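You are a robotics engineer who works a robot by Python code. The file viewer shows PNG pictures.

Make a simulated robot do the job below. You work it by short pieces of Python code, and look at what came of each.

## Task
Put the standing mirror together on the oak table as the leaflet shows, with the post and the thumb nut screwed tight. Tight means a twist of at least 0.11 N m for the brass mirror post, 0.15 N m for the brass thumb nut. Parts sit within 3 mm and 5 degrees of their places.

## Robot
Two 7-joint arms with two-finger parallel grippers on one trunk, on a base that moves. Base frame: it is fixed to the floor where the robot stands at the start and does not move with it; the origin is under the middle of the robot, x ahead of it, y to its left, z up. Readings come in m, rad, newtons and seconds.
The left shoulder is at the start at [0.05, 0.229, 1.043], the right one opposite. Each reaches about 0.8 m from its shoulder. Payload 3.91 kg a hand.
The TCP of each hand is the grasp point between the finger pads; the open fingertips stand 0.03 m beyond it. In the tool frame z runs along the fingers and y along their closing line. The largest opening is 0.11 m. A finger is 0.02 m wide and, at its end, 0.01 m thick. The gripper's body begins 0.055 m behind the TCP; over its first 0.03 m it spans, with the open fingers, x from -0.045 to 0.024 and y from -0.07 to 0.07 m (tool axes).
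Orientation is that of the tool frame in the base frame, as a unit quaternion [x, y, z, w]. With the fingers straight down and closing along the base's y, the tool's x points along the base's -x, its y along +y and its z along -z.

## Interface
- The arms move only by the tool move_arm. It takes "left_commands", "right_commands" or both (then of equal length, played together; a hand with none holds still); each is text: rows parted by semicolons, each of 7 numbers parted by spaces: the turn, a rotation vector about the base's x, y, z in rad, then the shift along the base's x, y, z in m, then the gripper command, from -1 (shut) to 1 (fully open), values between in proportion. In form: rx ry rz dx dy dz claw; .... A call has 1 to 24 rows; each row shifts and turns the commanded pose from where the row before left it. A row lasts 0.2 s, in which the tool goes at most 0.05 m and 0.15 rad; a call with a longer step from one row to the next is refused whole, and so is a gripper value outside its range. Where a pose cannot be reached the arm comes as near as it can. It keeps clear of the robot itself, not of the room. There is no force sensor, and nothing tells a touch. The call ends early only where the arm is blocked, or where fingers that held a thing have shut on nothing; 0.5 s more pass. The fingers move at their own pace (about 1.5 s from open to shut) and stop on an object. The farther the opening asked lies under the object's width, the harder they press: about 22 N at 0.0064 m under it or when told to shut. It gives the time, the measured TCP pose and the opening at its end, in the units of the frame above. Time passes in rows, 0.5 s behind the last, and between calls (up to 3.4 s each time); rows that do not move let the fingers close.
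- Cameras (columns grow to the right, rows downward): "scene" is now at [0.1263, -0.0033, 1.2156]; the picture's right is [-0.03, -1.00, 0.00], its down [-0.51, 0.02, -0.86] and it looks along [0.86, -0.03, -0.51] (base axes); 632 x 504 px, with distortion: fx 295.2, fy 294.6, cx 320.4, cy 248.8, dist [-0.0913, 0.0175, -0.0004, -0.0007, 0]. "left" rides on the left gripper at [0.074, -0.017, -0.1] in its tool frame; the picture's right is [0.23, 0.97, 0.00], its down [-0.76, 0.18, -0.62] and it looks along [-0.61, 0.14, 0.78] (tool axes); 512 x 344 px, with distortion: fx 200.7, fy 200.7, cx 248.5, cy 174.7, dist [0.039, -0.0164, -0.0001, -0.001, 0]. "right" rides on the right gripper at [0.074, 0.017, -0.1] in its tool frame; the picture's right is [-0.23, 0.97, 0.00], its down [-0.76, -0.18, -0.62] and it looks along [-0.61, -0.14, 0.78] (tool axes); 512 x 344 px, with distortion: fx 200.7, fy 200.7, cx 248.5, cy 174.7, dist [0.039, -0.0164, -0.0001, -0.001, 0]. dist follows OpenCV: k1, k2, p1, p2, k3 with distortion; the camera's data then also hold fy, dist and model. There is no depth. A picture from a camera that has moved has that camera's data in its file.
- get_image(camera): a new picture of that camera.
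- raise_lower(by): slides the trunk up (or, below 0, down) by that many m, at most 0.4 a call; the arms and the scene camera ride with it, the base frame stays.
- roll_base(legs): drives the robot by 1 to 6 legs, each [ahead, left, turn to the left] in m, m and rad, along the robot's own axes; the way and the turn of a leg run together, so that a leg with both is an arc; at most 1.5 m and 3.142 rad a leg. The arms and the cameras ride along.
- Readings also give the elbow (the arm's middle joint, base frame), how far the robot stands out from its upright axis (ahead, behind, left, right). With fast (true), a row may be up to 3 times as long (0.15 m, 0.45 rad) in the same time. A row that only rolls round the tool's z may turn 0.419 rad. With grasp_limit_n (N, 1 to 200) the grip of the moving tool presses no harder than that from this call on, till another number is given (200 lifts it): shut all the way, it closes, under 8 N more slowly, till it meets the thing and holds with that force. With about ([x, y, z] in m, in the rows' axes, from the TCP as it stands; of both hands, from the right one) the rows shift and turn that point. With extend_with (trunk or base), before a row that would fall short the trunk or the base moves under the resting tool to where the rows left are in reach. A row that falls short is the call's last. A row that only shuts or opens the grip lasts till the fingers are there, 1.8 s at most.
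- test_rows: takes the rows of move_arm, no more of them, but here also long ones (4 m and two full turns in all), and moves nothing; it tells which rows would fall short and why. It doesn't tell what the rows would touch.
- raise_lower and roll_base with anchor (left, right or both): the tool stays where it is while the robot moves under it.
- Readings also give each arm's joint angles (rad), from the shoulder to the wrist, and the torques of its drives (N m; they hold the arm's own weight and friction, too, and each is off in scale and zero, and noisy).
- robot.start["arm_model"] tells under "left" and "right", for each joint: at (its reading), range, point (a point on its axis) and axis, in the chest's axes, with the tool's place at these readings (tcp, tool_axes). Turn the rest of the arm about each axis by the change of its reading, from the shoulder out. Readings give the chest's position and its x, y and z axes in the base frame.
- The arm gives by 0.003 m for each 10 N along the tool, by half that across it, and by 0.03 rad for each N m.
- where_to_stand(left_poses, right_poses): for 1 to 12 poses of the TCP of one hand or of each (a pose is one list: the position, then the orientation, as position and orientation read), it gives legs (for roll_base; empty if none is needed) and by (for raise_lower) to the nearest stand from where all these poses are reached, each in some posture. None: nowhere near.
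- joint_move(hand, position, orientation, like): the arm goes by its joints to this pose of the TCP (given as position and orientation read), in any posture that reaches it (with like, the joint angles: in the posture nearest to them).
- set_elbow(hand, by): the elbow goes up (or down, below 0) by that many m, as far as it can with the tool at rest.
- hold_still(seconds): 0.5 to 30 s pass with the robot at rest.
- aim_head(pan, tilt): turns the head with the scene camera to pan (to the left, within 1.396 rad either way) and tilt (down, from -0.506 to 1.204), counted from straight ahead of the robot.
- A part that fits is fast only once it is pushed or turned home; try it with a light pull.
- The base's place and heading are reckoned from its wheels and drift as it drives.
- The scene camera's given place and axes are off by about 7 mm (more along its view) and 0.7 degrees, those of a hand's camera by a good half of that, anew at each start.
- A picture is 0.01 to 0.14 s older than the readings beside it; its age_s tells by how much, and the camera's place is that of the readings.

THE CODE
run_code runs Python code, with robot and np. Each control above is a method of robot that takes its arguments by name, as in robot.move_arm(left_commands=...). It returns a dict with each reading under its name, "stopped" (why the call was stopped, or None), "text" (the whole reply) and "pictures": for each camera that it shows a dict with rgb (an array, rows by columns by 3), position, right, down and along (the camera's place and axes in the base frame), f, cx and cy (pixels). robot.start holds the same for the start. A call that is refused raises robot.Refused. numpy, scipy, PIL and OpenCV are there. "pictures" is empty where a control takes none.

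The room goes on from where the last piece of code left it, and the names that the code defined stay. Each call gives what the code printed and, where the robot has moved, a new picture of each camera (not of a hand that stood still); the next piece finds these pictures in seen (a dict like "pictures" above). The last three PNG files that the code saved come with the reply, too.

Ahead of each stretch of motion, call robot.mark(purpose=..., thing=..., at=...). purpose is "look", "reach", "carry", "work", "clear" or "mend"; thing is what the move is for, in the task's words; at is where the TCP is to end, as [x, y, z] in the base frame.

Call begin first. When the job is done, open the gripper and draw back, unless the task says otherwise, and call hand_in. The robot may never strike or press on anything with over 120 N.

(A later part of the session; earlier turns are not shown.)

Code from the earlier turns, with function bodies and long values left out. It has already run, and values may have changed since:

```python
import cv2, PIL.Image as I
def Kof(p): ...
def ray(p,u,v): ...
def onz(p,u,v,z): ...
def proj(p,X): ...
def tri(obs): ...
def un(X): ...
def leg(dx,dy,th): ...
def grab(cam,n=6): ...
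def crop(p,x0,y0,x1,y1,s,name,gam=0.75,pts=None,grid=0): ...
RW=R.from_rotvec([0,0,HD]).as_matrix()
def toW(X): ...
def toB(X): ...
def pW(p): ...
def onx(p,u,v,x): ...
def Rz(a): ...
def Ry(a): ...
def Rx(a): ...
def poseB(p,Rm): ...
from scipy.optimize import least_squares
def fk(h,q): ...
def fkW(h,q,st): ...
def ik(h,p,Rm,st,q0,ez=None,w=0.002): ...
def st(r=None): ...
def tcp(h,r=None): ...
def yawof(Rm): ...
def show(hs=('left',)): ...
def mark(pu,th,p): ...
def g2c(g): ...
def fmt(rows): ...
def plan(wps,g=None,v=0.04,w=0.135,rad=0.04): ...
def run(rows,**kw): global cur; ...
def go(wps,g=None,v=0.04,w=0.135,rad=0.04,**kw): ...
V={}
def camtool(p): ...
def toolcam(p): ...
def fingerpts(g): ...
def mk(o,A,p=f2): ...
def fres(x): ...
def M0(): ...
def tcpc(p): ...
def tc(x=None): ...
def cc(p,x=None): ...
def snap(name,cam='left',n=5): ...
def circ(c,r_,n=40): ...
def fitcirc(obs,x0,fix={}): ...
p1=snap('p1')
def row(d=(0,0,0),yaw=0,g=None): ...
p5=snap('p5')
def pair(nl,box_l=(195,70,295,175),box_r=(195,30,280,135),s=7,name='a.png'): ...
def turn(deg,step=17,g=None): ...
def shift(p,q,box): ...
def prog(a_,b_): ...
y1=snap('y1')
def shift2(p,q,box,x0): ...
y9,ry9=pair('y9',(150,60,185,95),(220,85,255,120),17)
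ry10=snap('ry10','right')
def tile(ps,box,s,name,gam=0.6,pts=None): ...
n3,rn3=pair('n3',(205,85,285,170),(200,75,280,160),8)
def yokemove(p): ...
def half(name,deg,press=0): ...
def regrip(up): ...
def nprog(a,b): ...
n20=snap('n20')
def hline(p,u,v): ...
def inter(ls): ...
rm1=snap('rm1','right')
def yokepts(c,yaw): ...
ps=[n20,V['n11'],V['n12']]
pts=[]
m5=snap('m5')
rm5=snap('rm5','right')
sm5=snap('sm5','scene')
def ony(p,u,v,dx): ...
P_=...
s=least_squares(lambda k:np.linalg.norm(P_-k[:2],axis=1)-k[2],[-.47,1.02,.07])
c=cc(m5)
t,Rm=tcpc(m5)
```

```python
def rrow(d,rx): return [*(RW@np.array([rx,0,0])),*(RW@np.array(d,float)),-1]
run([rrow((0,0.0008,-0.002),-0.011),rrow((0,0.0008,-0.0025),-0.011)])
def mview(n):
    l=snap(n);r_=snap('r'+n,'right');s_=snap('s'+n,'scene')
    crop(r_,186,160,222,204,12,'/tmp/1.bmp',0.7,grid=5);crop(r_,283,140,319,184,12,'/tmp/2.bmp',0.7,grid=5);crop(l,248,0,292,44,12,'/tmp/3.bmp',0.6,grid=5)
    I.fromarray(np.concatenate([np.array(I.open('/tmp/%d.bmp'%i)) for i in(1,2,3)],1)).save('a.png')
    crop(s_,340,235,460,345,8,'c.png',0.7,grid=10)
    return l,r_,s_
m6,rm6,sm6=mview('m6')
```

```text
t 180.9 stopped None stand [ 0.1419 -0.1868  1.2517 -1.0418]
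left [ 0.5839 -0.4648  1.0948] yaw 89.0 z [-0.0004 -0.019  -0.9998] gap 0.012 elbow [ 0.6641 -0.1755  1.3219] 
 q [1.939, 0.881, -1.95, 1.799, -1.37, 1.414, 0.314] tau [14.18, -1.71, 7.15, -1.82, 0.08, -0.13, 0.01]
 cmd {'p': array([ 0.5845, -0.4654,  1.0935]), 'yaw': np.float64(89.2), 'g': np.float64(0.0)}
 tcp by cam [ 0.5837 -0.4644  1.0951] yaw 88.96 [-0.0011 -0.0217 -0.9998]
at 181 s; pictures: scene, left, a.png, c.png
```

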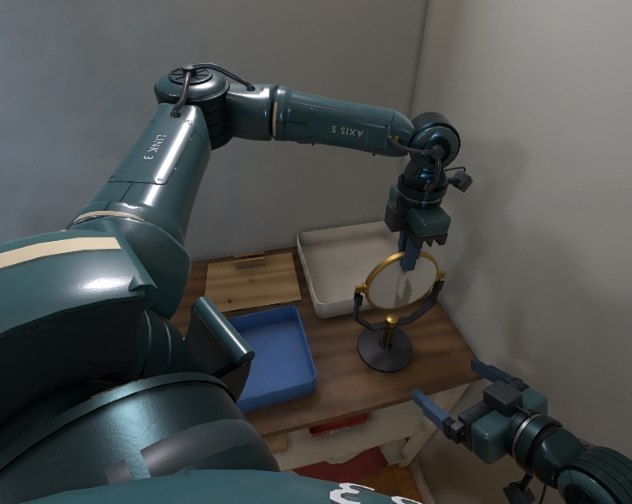

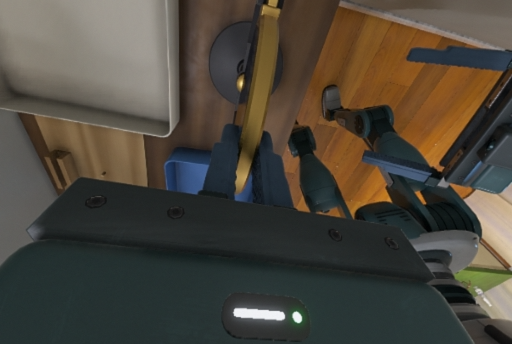

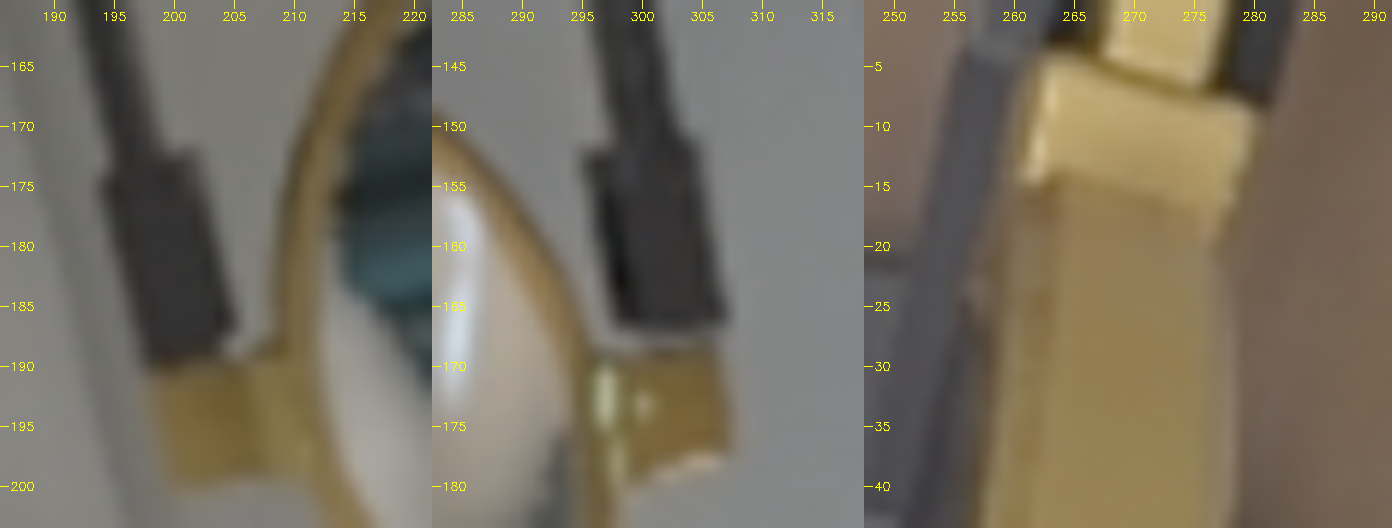

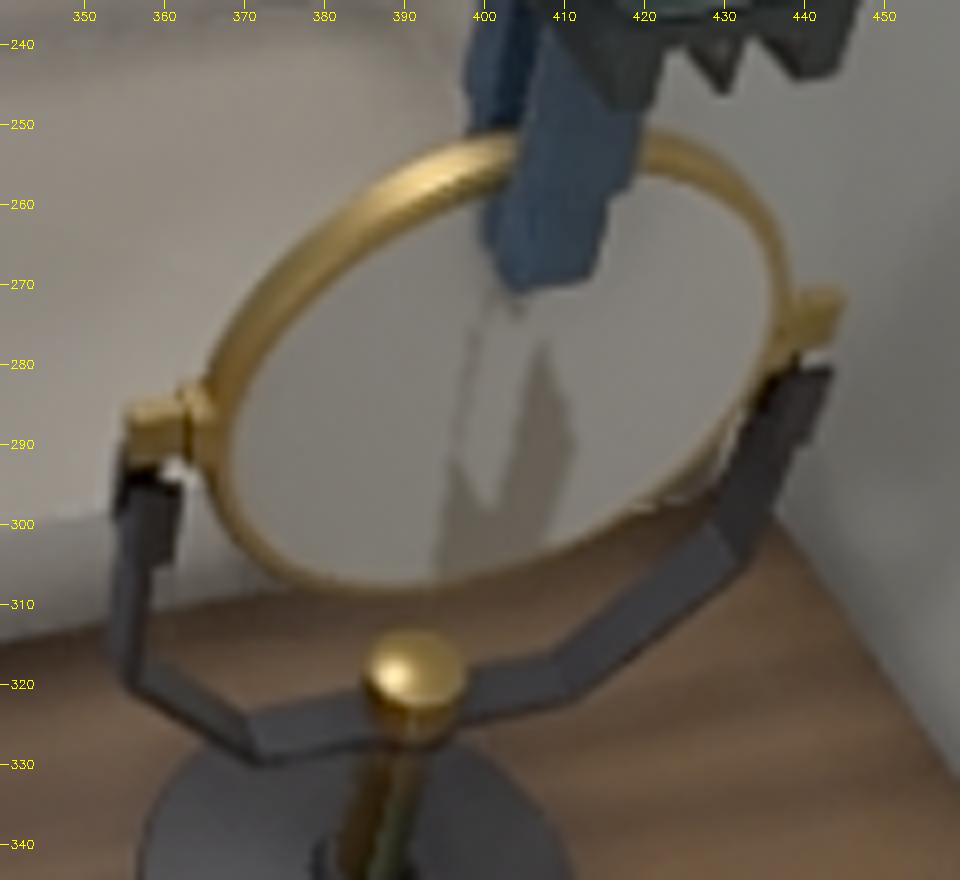

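```python
mark('work','mirror',[0.584,-0.465,1.077])
run([rrow((0,0.0005,-0.002),-0.005),rrow((0,0,-0.003),0),rrow((0,0,-0.003),0),rrow((0,0,-0.002),0)])
m7,rm7,sm7=mview('m7')
```

```text
t 182.1 stopped None stand [ 0.1419 -0.1868  1.2517 -1.0418]
left [ 0.5834 -0.4662  1.0843] yaw 89.0 z [-0.001  -0.0171 -0.9999] gap 0.012 elbow [ 0.6641 -0.1754  1.3163] 
 q [1.918, 0.88, -1.957, 1.801, -1.386, 1.395, 0.318] tau [14.41, -1.66, 7.29, -1.77, 0.0, 0.08, -0.03]
 cmd {'p': array([ 0.5845, -0.4649,  1.0835]), 'yaw': np.float64(89.2), 'g': np.float64(0.0)}
 tcp by cam [ 0.5846 -0.464   1.084 ] yaw 88.93 [-0.0011 -0.0186 -0.9998]
at 182 s; pictures: scene, left, a.png, c.png
```

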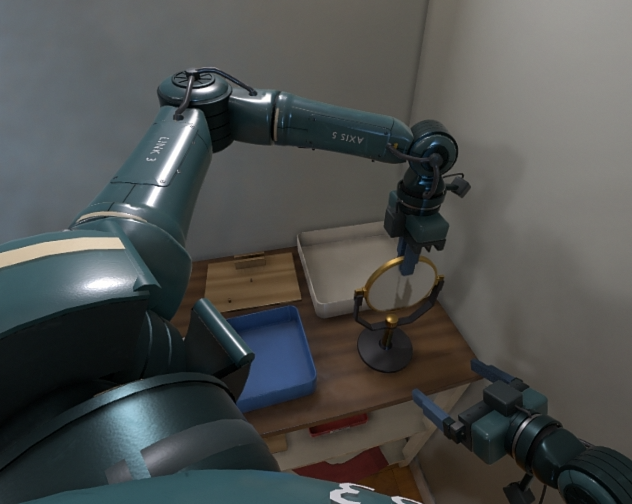

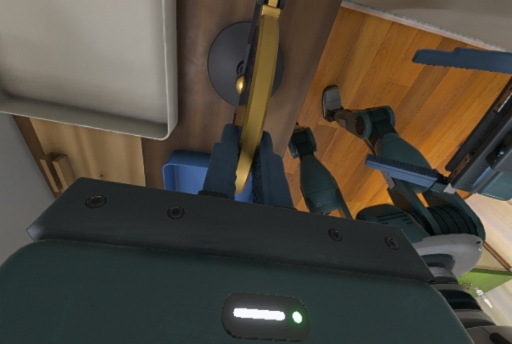

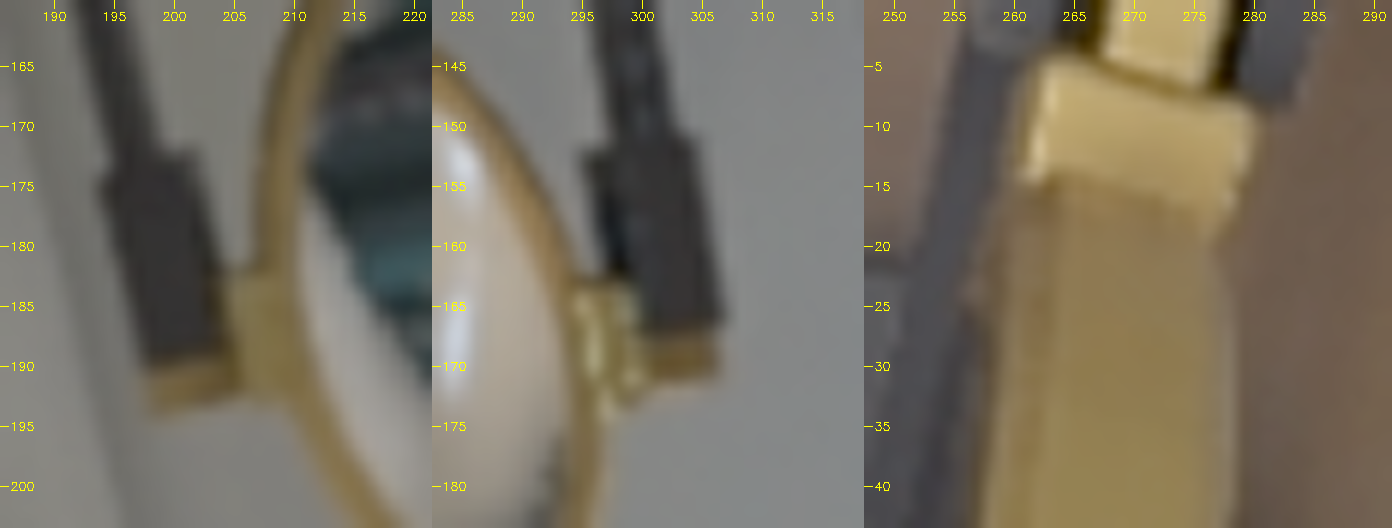

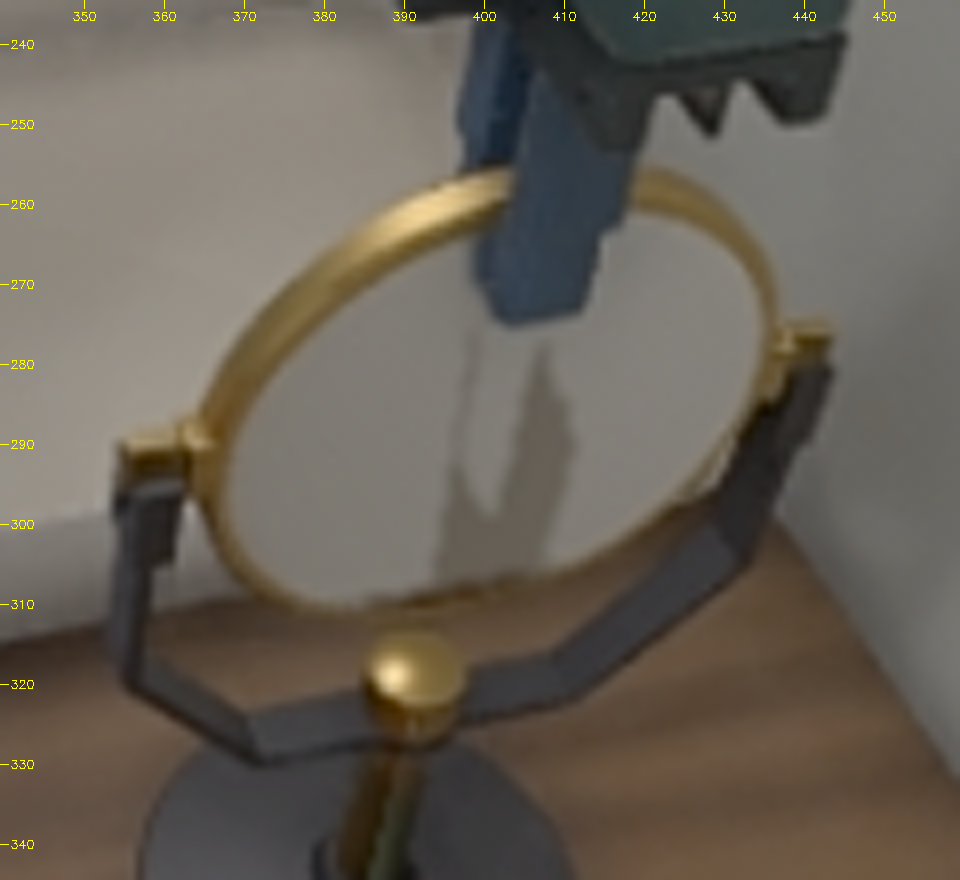

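```python
run([rrow((0,0,-0.003),0),rrow((0,0,-0.003),0),rrow((0,0,-0.003),0),rrow((0,0,-0.002),0),rrow((0,0,-0.0015),0)])
m8,rm8,sm8=mview('m8')
```

```text
t 183.4 stopped None stand [ 0.1419 -0.1879  1.252  -1.0418]
left [ 0.5838 -0.4657  1.0716] yaw 89.0 z [-0.0017 -0.0215 -0.9998] gap 0.012 elbow [ 0.6632 -0.1751  1.3153] 
 q [1.923, 0.873, -1.997, 1.803, -1.391, 1.354, 0.319] tau [13.13, -1.48, 6.91, -1.27, -0.13, -0.09, 0.03]
 cmd {'p': array([ 0.5845, -0.4649,  1.071 ]), 'yaw': np.float64(89.2), 'g': np.float64(0.0)}
 tcp by cam [ 0.5832 -0.4653  1.0724] yaw 88.84 [-0.0002 -0.0233 -0.9997]
at 183 s; pictures: scene, left, a.png, c.png
```

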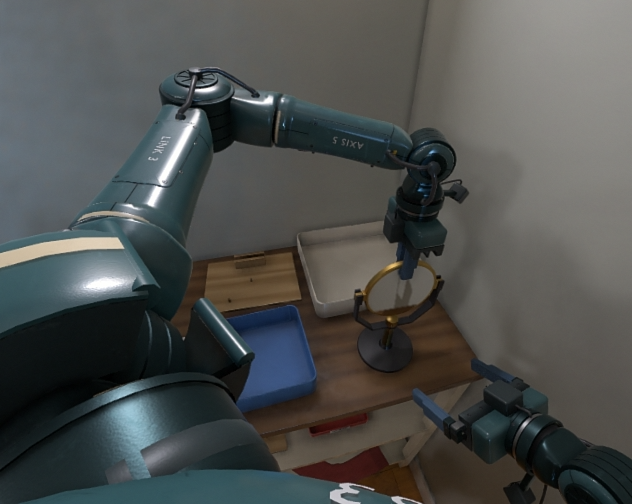

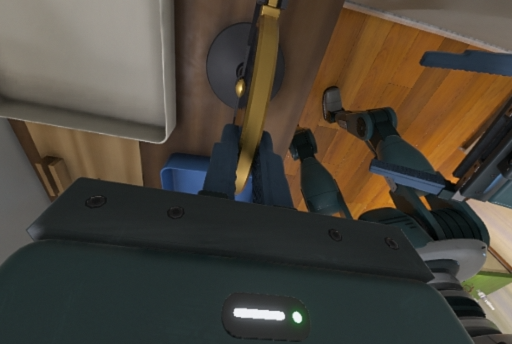

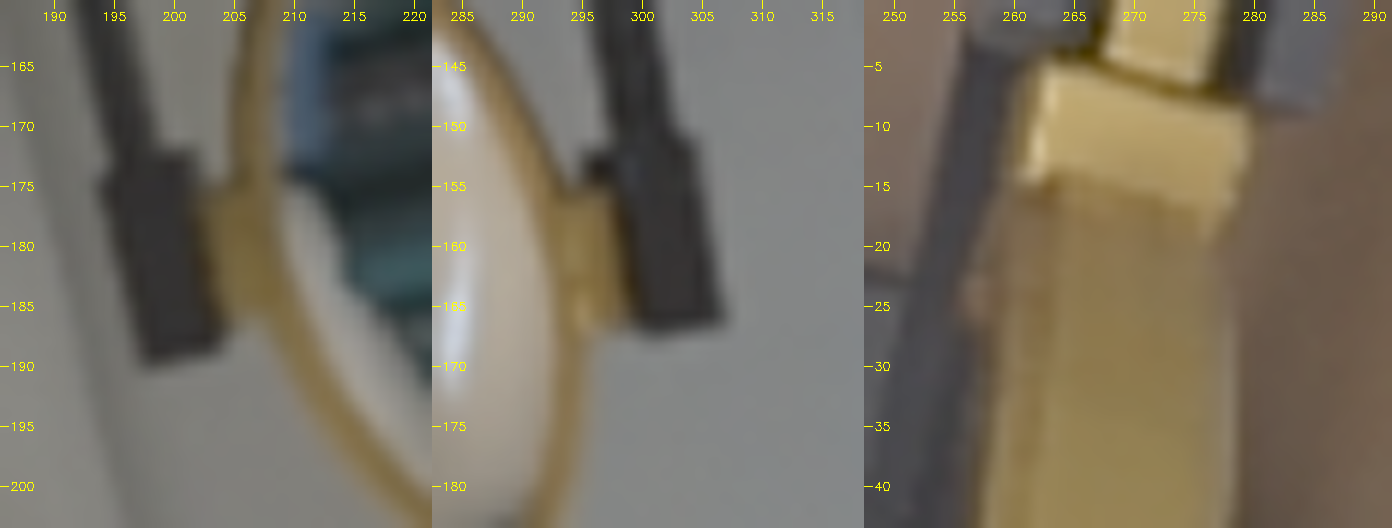

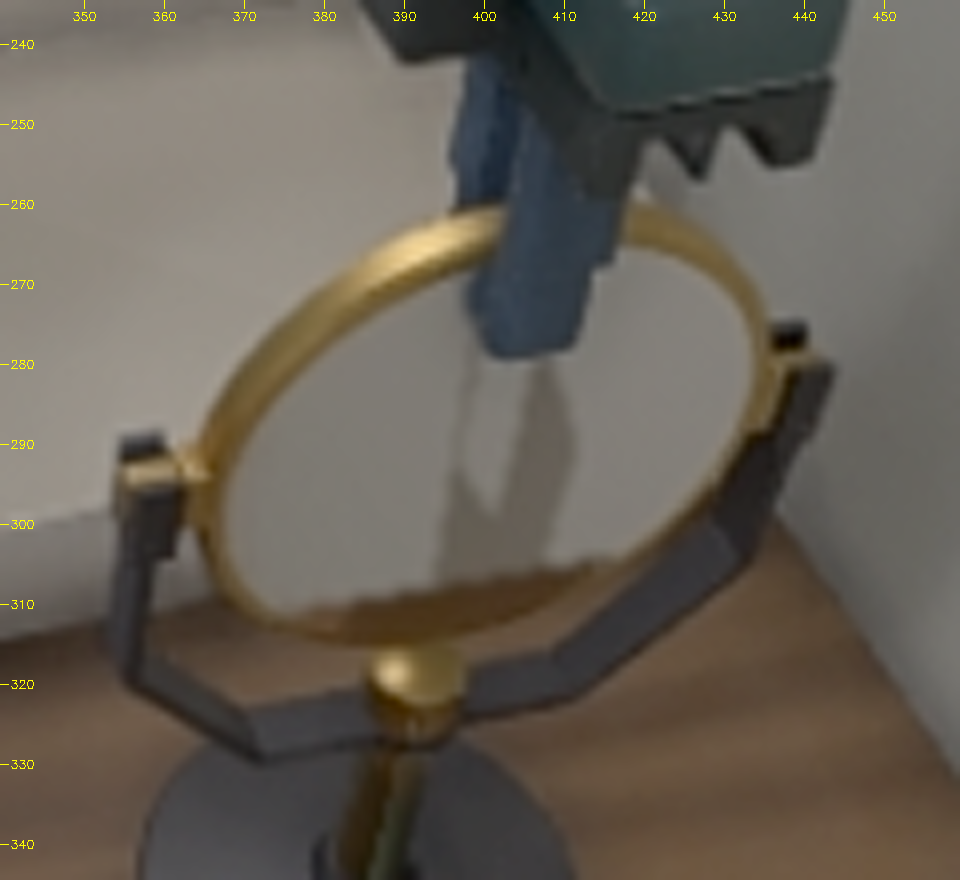

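```python
run([rrow((0,0,-0.002),0),rrow((0,0,-0.0015),0),rrow((0,0,-0.001),0)])
m9,rm9,sm9=mview('m9')
def mprog(a,b): print('mirror bottom',shift2(a,b,(228,118,275,131),(0,0)),'L',shift2(a,b,(208,135,226,155),(0,0)),'post',shift2(a,b,(222,90,252,114),(0,0)),'yoke',shift2(a,b,(183,130,200,156),(0,0)),'tray',shift2(a,b,(140,85,175,125),(0,0)))
mprog(rm8,rm9);print('in hand',shift2(m8,m9,(236,165,252,196),(0,0)))
```

```text
t 184.0 stopped None stand [ 0.1423 -0.1865  1.2519 -1.0418]
left [ 0.5835 -0.4656  1.0715] yaw 89.0 z [ 0.0014 -0.0247 -0.9997] gap 0.012 elbow [ 0.661  -0.1748  1.317 ] 
 q [1.92, 0.871, -1.995, 1.803, -1.395, 1.353, 0.319] tau [8.77, -2.58, 3.75, -1.35, -0.09, -0.2, 0.02]
 cmd {'p': array([ 0.5845, -0.4649,  1.0665]), 'yaw': np.float64(89.2), 'g': np.float64(0.0)}
 tcp by cam [ 0.583  -0.465   1.0719] yaw 88.89 [ 0.0025 -0.0233 -0.9997]
mirror bottom [-0.45 -0.3 ] L [-0.88  0.32] post [-0.34 -0.26] yoke [-0.28 -0.26] tray [-0.05 -0.3 ]
in hand [0.01 0.  ]
at 184 s; pictures: scene, a.png, c.png
```

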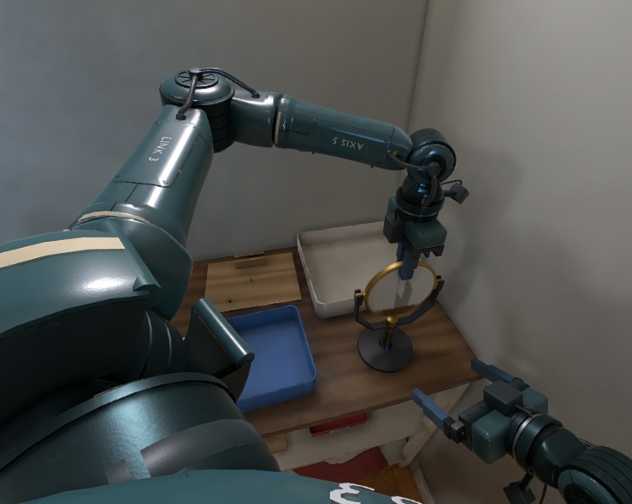

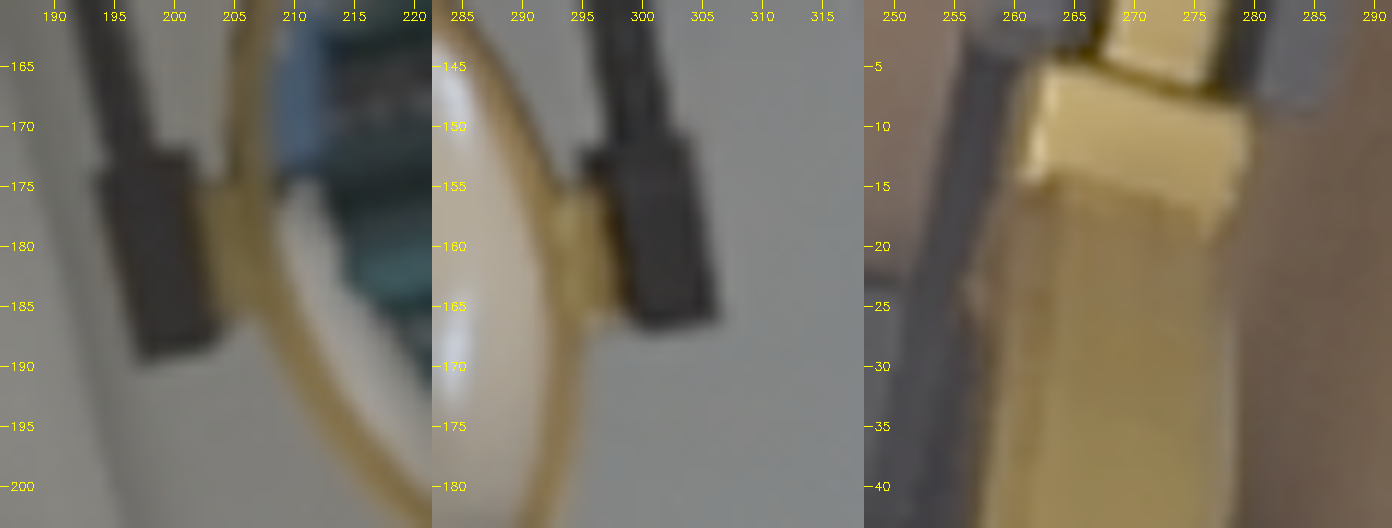

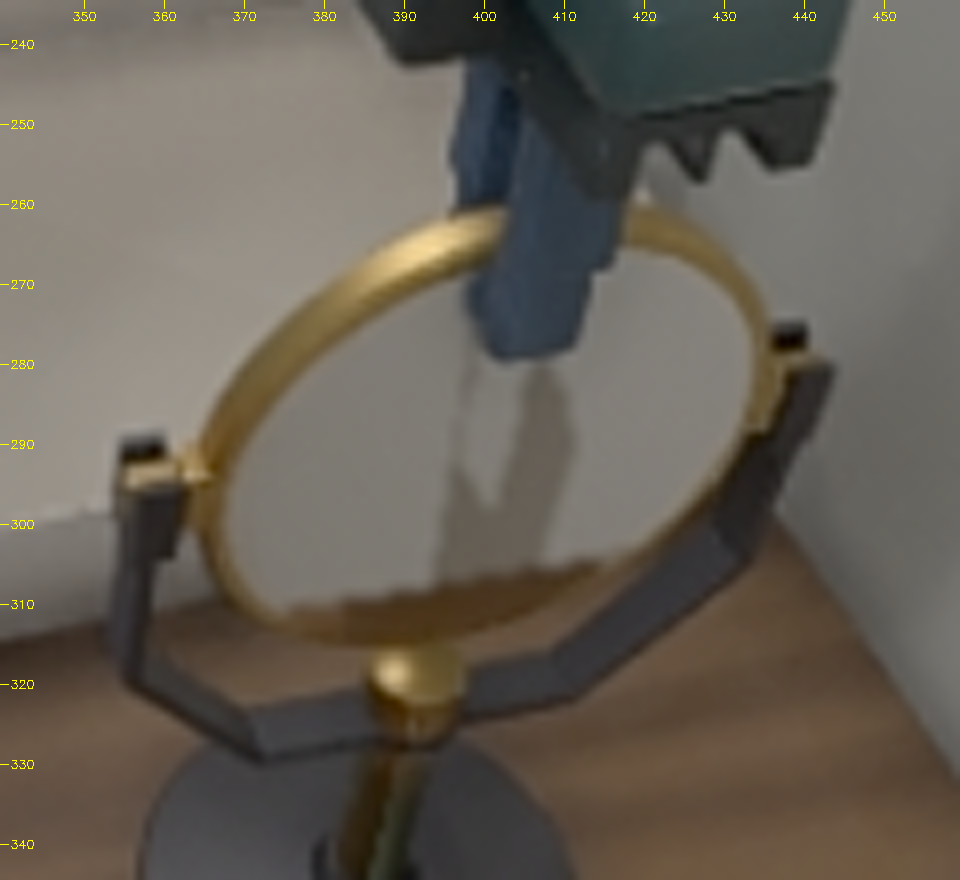

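```python
run([rrow((0,0,0.003),0),rrow((0,0,0.002),0),rrow((0,0,0.0015),0)])
m10,rm10,sm10=mview('m10')
mprog(rm9,rm10);print('in hand',shift2(m9,m10,(236,165,252,196),(0,0)))
```

```text
t 184.9 stopped None stand [ 0.1417 -0.1878  1.2516 -1.0418]
left [ 0.5829 -0.4639  1.0736] yaw 89.0 z [-0.0017 -0.0215 -0.9998] gap 0.012 elbow [ 0.6609 -0.1755  1.317 ] 
 q [1.923, 0.876, -1.993, 1.806, -1.391, 1.36, 0.319] tau [14.08, -1.94, 7.25, -2.04, -0.02, 0.08, -0.04]
 cmd {'p': array([ 0.5845, -0.4649,  1.073 ]), 'yaw': np.float64(89.2), 'g': np.float64(0.0)}
 tcp by cam [ 0.5829 -0.4641  1.0732] yaw 88.93 [ 0.0002 -0.0204 -0.9998]
mirror bottom [1.05 0.44] L [ 2.59 -1.13] post [0.35 0.22] yoke [0.3  0.33] tray [-0.04  0.29]
in hand [ 0.   -0.02]
at 185 s; pictures: scene, a.png, c.png
```

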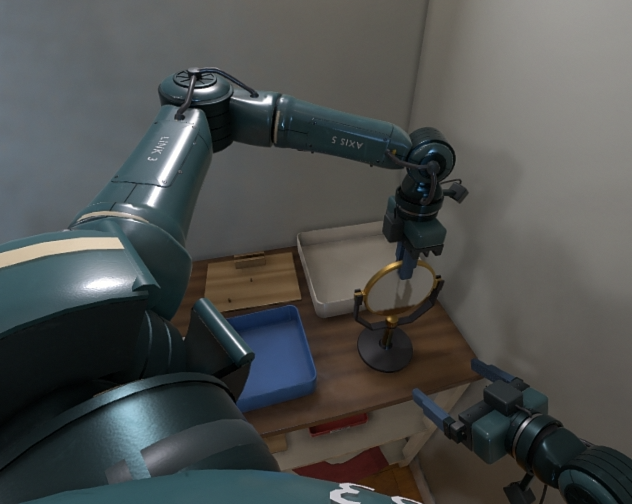

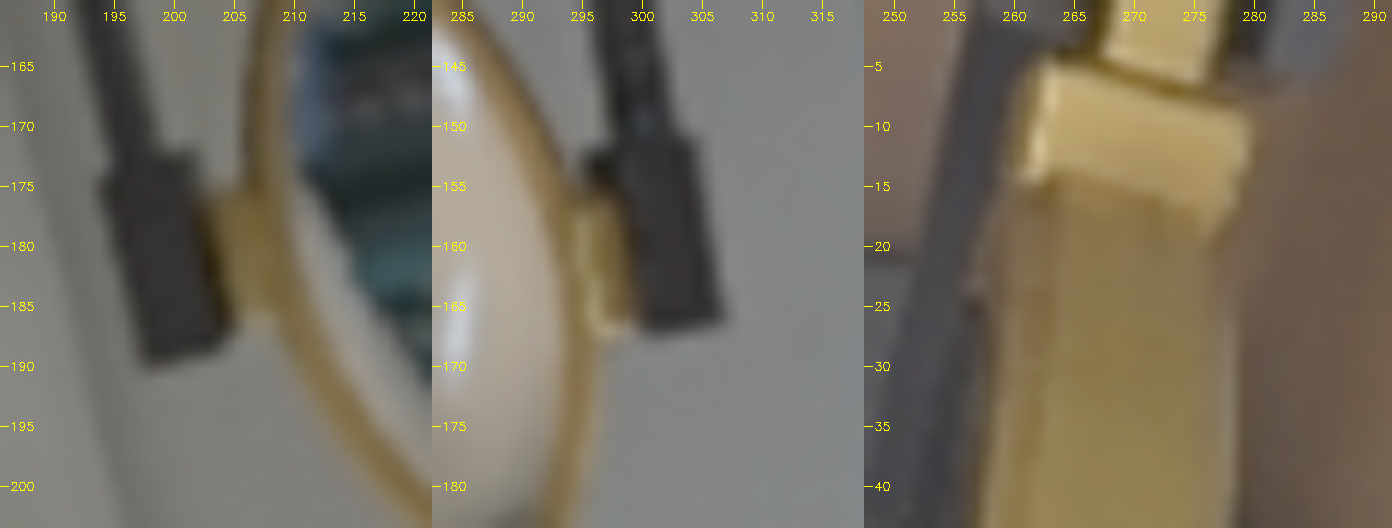

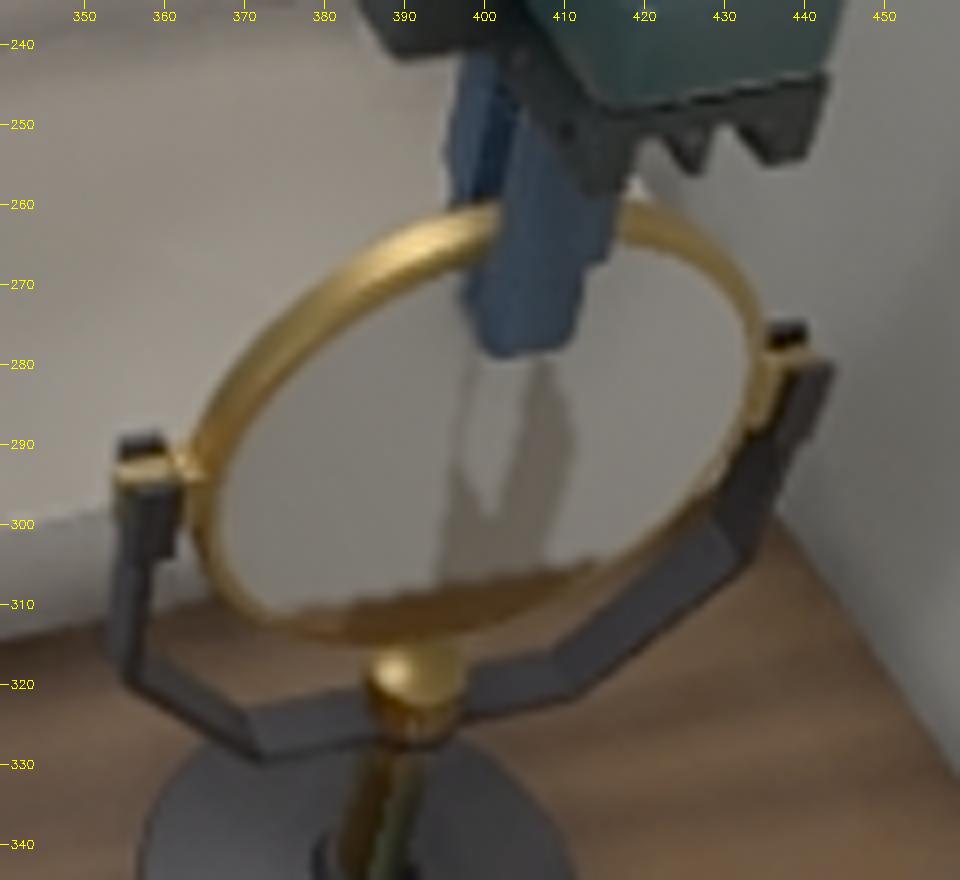

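```python
def onyy(p,u,v,y):
    o,d=ray(p,u,v); return o+d*(y-o[1])/d[1]
for p,pts in ((p1,[(424.7,45.3),(410,69.5),(405.5,49.5),(401,58),(393.8,63)]),(y1,[(77.8,57.8),(83,77.3),(91.5,61),(92.7,67),(97,71.5)])):
    print([round(onyy(cc(p),*uv,-0.2532)[2],4) for uv in pts])
print('block',ony(rm9,197,190,-.0088)[2],ony(rm9,193.2,174,-.0088)[2],'shoulder',ony(rm9,203,174.7,-.0055)[2],ony(rm9,205.5,186,-.0055)[2])
print('block',ony(rm9,306.4,166.4,-.0088)[2],ony(rm9,303.8,150.7,-.0088)[2],'shoulder',ony(rm9,296,155,-.0055)[2],ony(rm9,297.5,166.3,-.0055)[2])
tile([p5],(445,55,512,125),12,'a.png',0.45)
tile([n3],(0,0,170,130),5,'b.png',0.45)
tile([V['n9']],(300,0,512,90),5,'c.png',0.45)
```

```text
[np.float64(0.9246), np.float64(0.9241), np.float64(0.9052), np.float64(0.9054), np.float64(0.8993)]
[np.float64(0.9258), np.float64(0.9262), np.float64(0.9072), np.float64(0.9077), np.float64(0.9025)]
block 1.0105103362406178 0.9854701186550909 shoulder 0.9898101097346175 1.0076940222396205
block 1.0101338657503687 0.9851596561579136 shoulder 0.9894907155740571 1.0075163412282668
at 185 s; pictures: a.png, b.png, c.png
```

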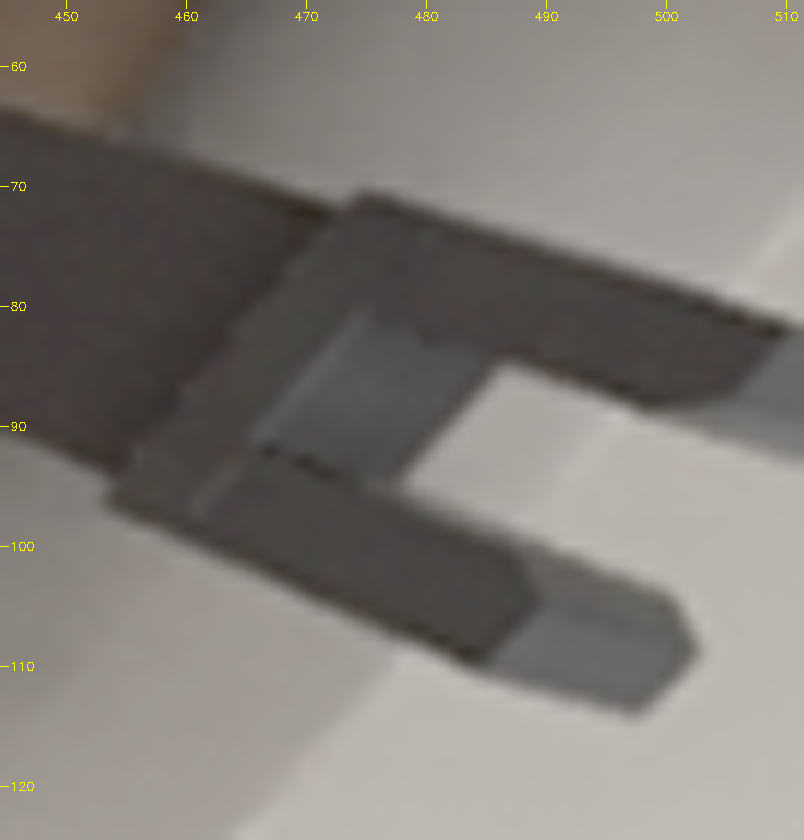

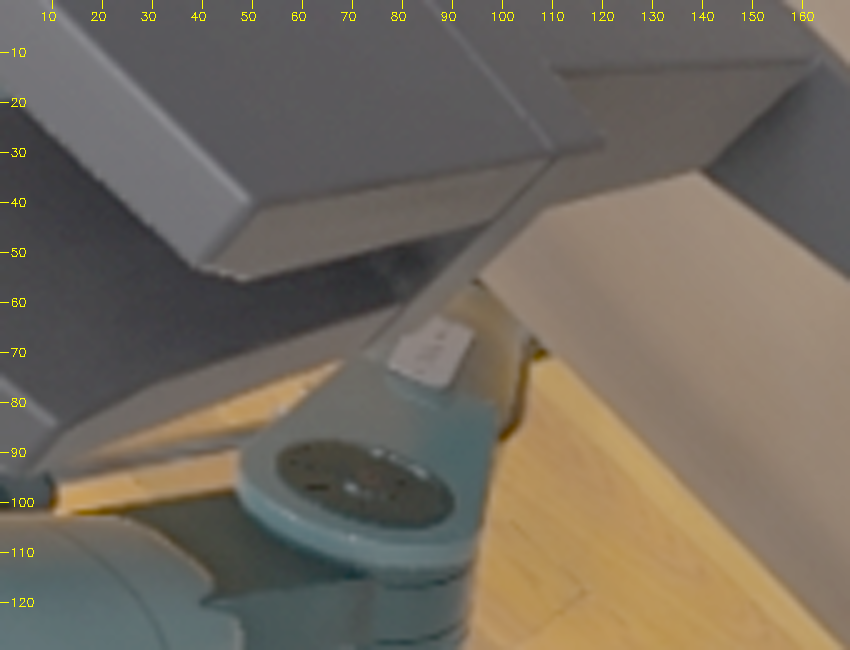

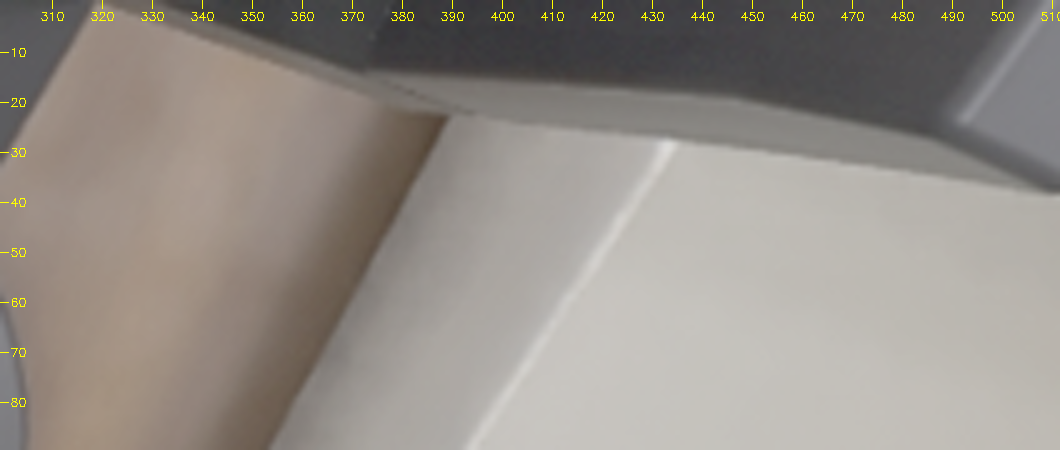

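```python
run([rrow((0,-0.0004,-0.002),0),rrow((0,0,-0.003),0),rrow((0,0,-0.003),0),rrow((0,0,-0.002),0)])
m11,rm11,sm11=mview('m11')
mprog(rm9,rm11);print('in hand',shift2(m9,m11,(236,165,252,196),(0,0)))
```

```text
t 185.8 stopped None stand [ 0.1416 -0.187   1.2512 -1.0418]
left [ 0.5821 -0.466   1.0723] yaw 89.0 z [ 0.0033 -0.0241 -0.9997] gap 0.012 elbow [ 0.6605 -0.1772  1.3165] 
 q [1.916, 0.873, -1.991, 1.803, -1.398, 1.354, 0.321] tau [6.3, -2.66, 2.45, -0.99, -0.08, -0.33, -0.02]
 cmd {'p': array([ 0.5845, -0.4653,  1.063 ]), 'yaw': np.float64(89.2), 'g': np.float64(0.0)}
 tcp by cam [ 0.5831 -0.4647  1.0726] yaw 88.96 [ 0.0032 -0.0252 -0.9997]
mirror bottom [-0.11 -0.04] L [-0.   -0.03] post [-0.04 -0.03] yoke [-0.06 -0.02] tray [-0.1   0.01]
in hand [0.   0.01]
at 186 s; pictures: scene, a.png, c.png
```

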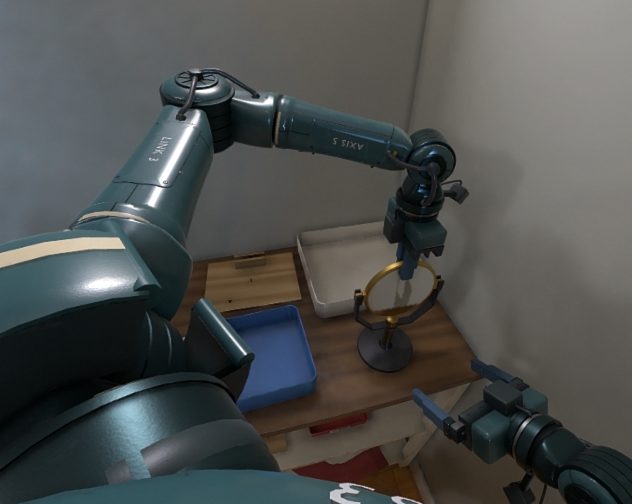

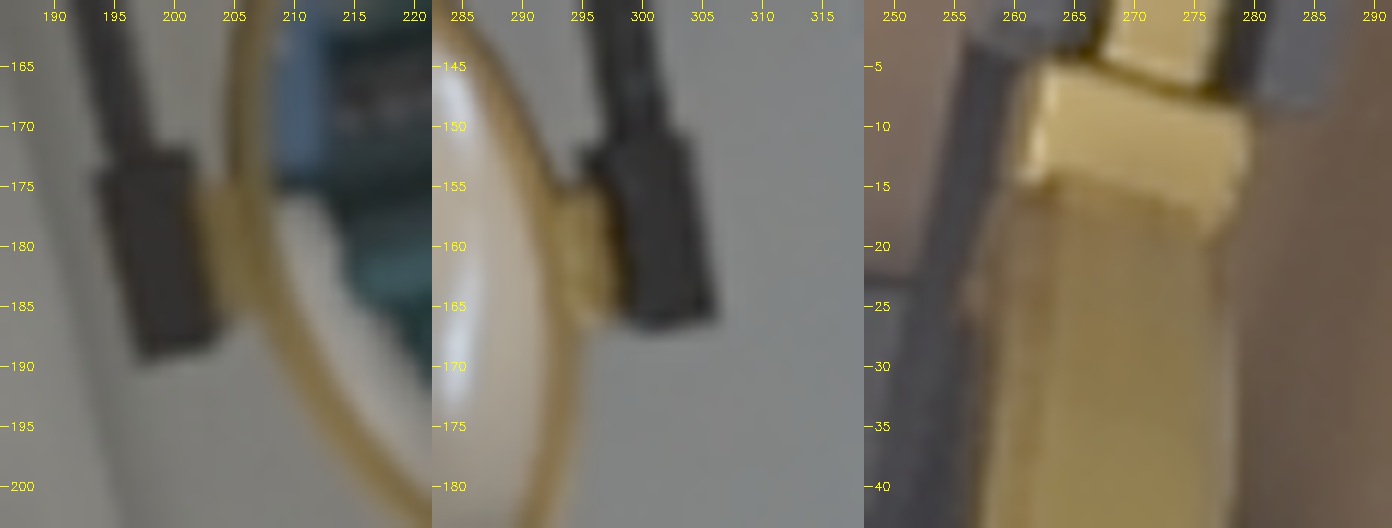

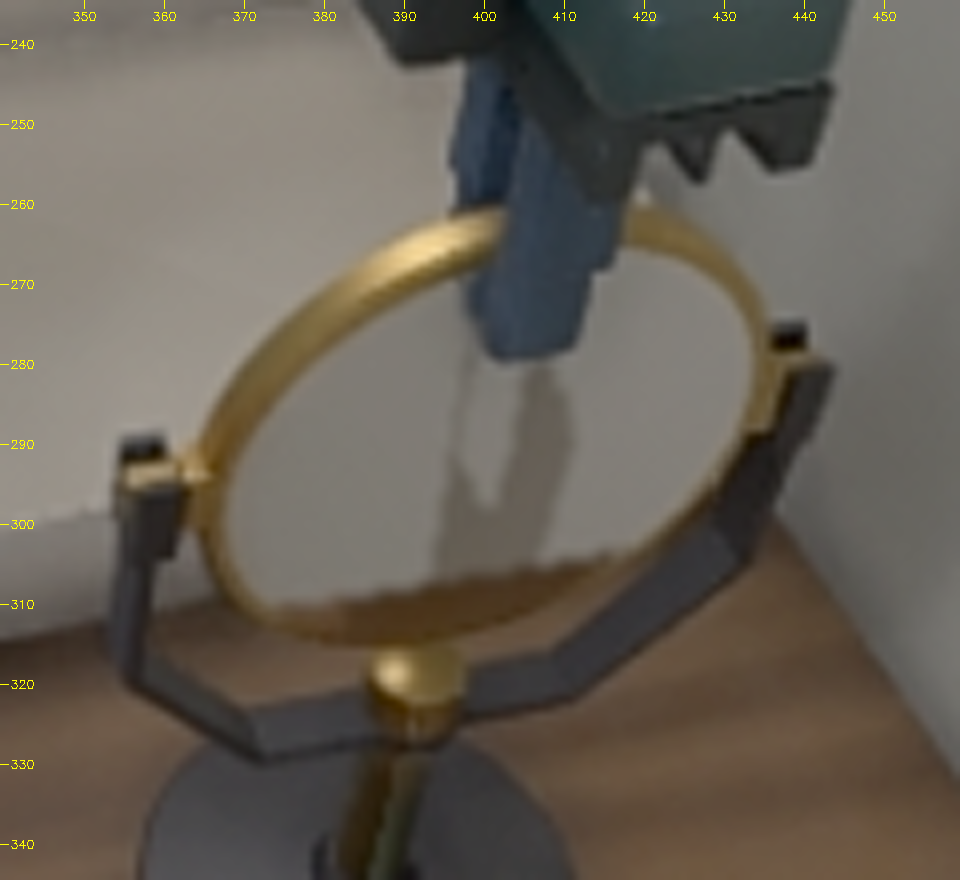

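```python
mark('clear','mirror',[0.54,-0.37,1.20])
run([rrow((0,0,0.004),0),rrow((0,0,0.003),0),row(g=0.06)])
go([[0.5845,-0.465,1.16,89.2],[0.54,-0.37,1.20,89.2]],g=0.11,v=0.03,rad=0.03)
e1=snap('e1');re1=snap('re1','right');se1=snap('se1','scene')
crop(se1,335,235,465,380,7,'c.png',0.7,grid=10)
crop(re1,160,0,340,220,4.5,'b.png',0.7,grid=10)
mprog(rm8,re1)
P_=np.array([ony(re1,*uv,0) for uv in [(250,124)]]);print(P_)
print('scene top rim',shift2(sm8,se1,(372,258,396,280),(0,0)),'bottom rim',shift2(sm8,se1,(372,309,420,318),(0,0)))
```

```text
t 187.1 stopped None stand [ 0.1425 -0.1879  1.2511 -1.0418]
left [ 0.5841 -0.466   1.0716] yaw 89.0 z [ 0.0026 -0.0285 -0.9996] gap 0.0598 elbow [ 0.6648 -0.177   1.3179] 
 q [1.916, 0.876, -1.991, 1.808, -1.4, 1.353, 0.323] tau [13.33, -1.69, 5.96, -1.58, 0.02, -0.04, 0.03]
 cmd {'p': array([ 0.5845, -0.4653,  1.07  ]), 'yaw': np.float64(89.2), 'g': np.float64(0.06)}
t 189.4 stopped None stand [ 0.1428 -0.187   1.2517 -1.0419]
left [ 0.5407 -0.3695  1.2001] yaw 89.1 z [ 0.0026 -0.0285 -0.9996] gap 0.1099 elbow [ 0.6598 -0.0923  1.3465] 
 q [2.224, 1.093, -1.829, 2.115, -1.168, 1.676, 0.461] tau [8.43, -4.51, 5.04, -3.11, 0.07, 0.01, -0.04]
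 cmd {'p': array([ 0.54, -0.37,  1.2 ]), 'yaw': np.float64(89.2), 'g': np.float64(0.11)}
 tcp by cam [ 0.5404 -0.3691  1.2025] yaw 88.96 [ 0.0029 -0.0265 -0.9996]
mirror bottom [-0.08 -0.05] L [-0.4   0.37] post [0.02 0.01] yoke [0.09 0.04] tray [-0.12  0.01]
[[ 0.5832 -0.462   0.9269]]
scene top rim [4.83 3.  ] bottom rim [-0.11  0.11]
at 189 s; pictures: scene, left, c.png, b.png
```

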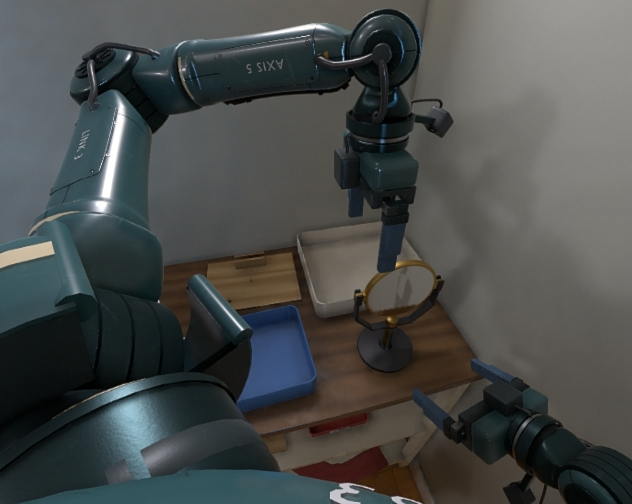

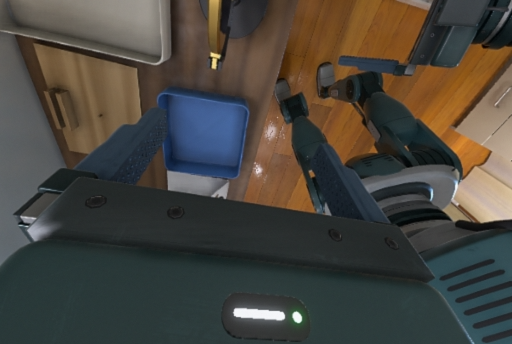

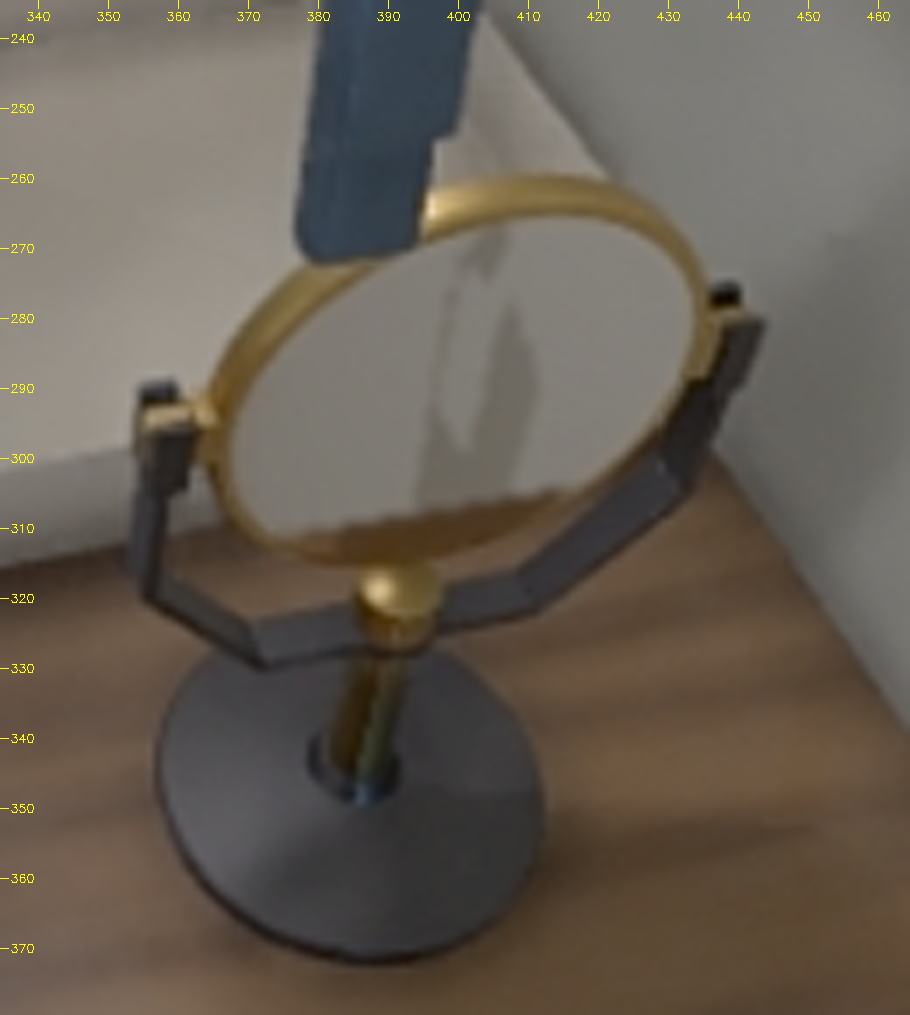

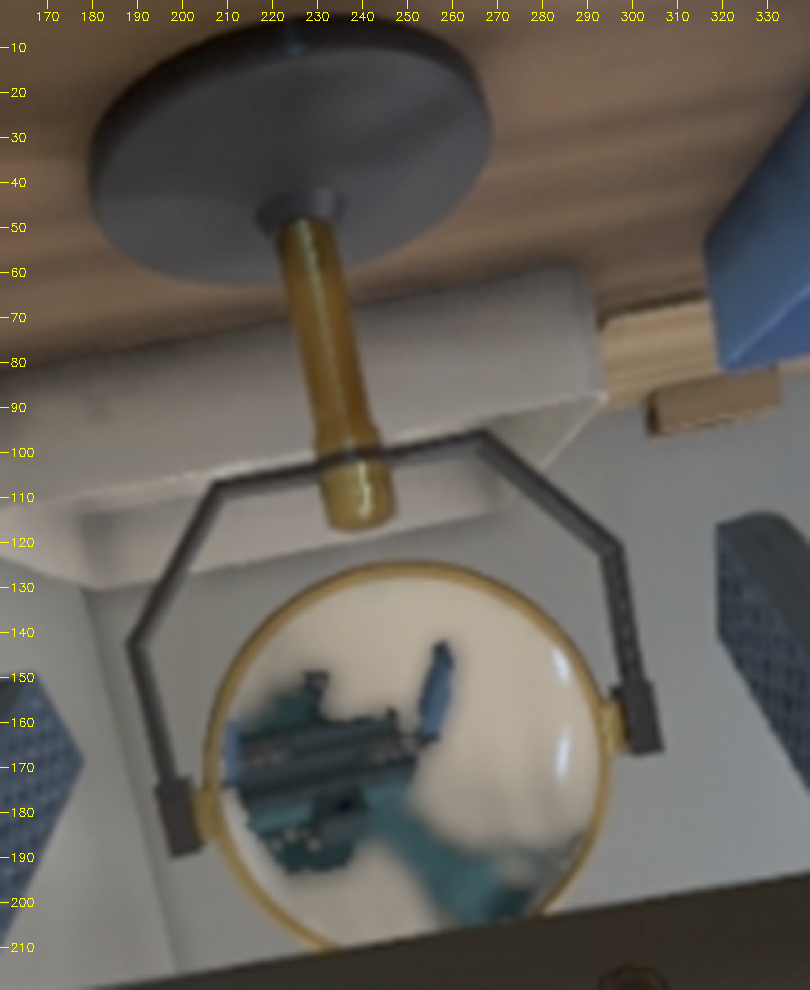

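Request:
hand_in()

```text
Handed in.
```

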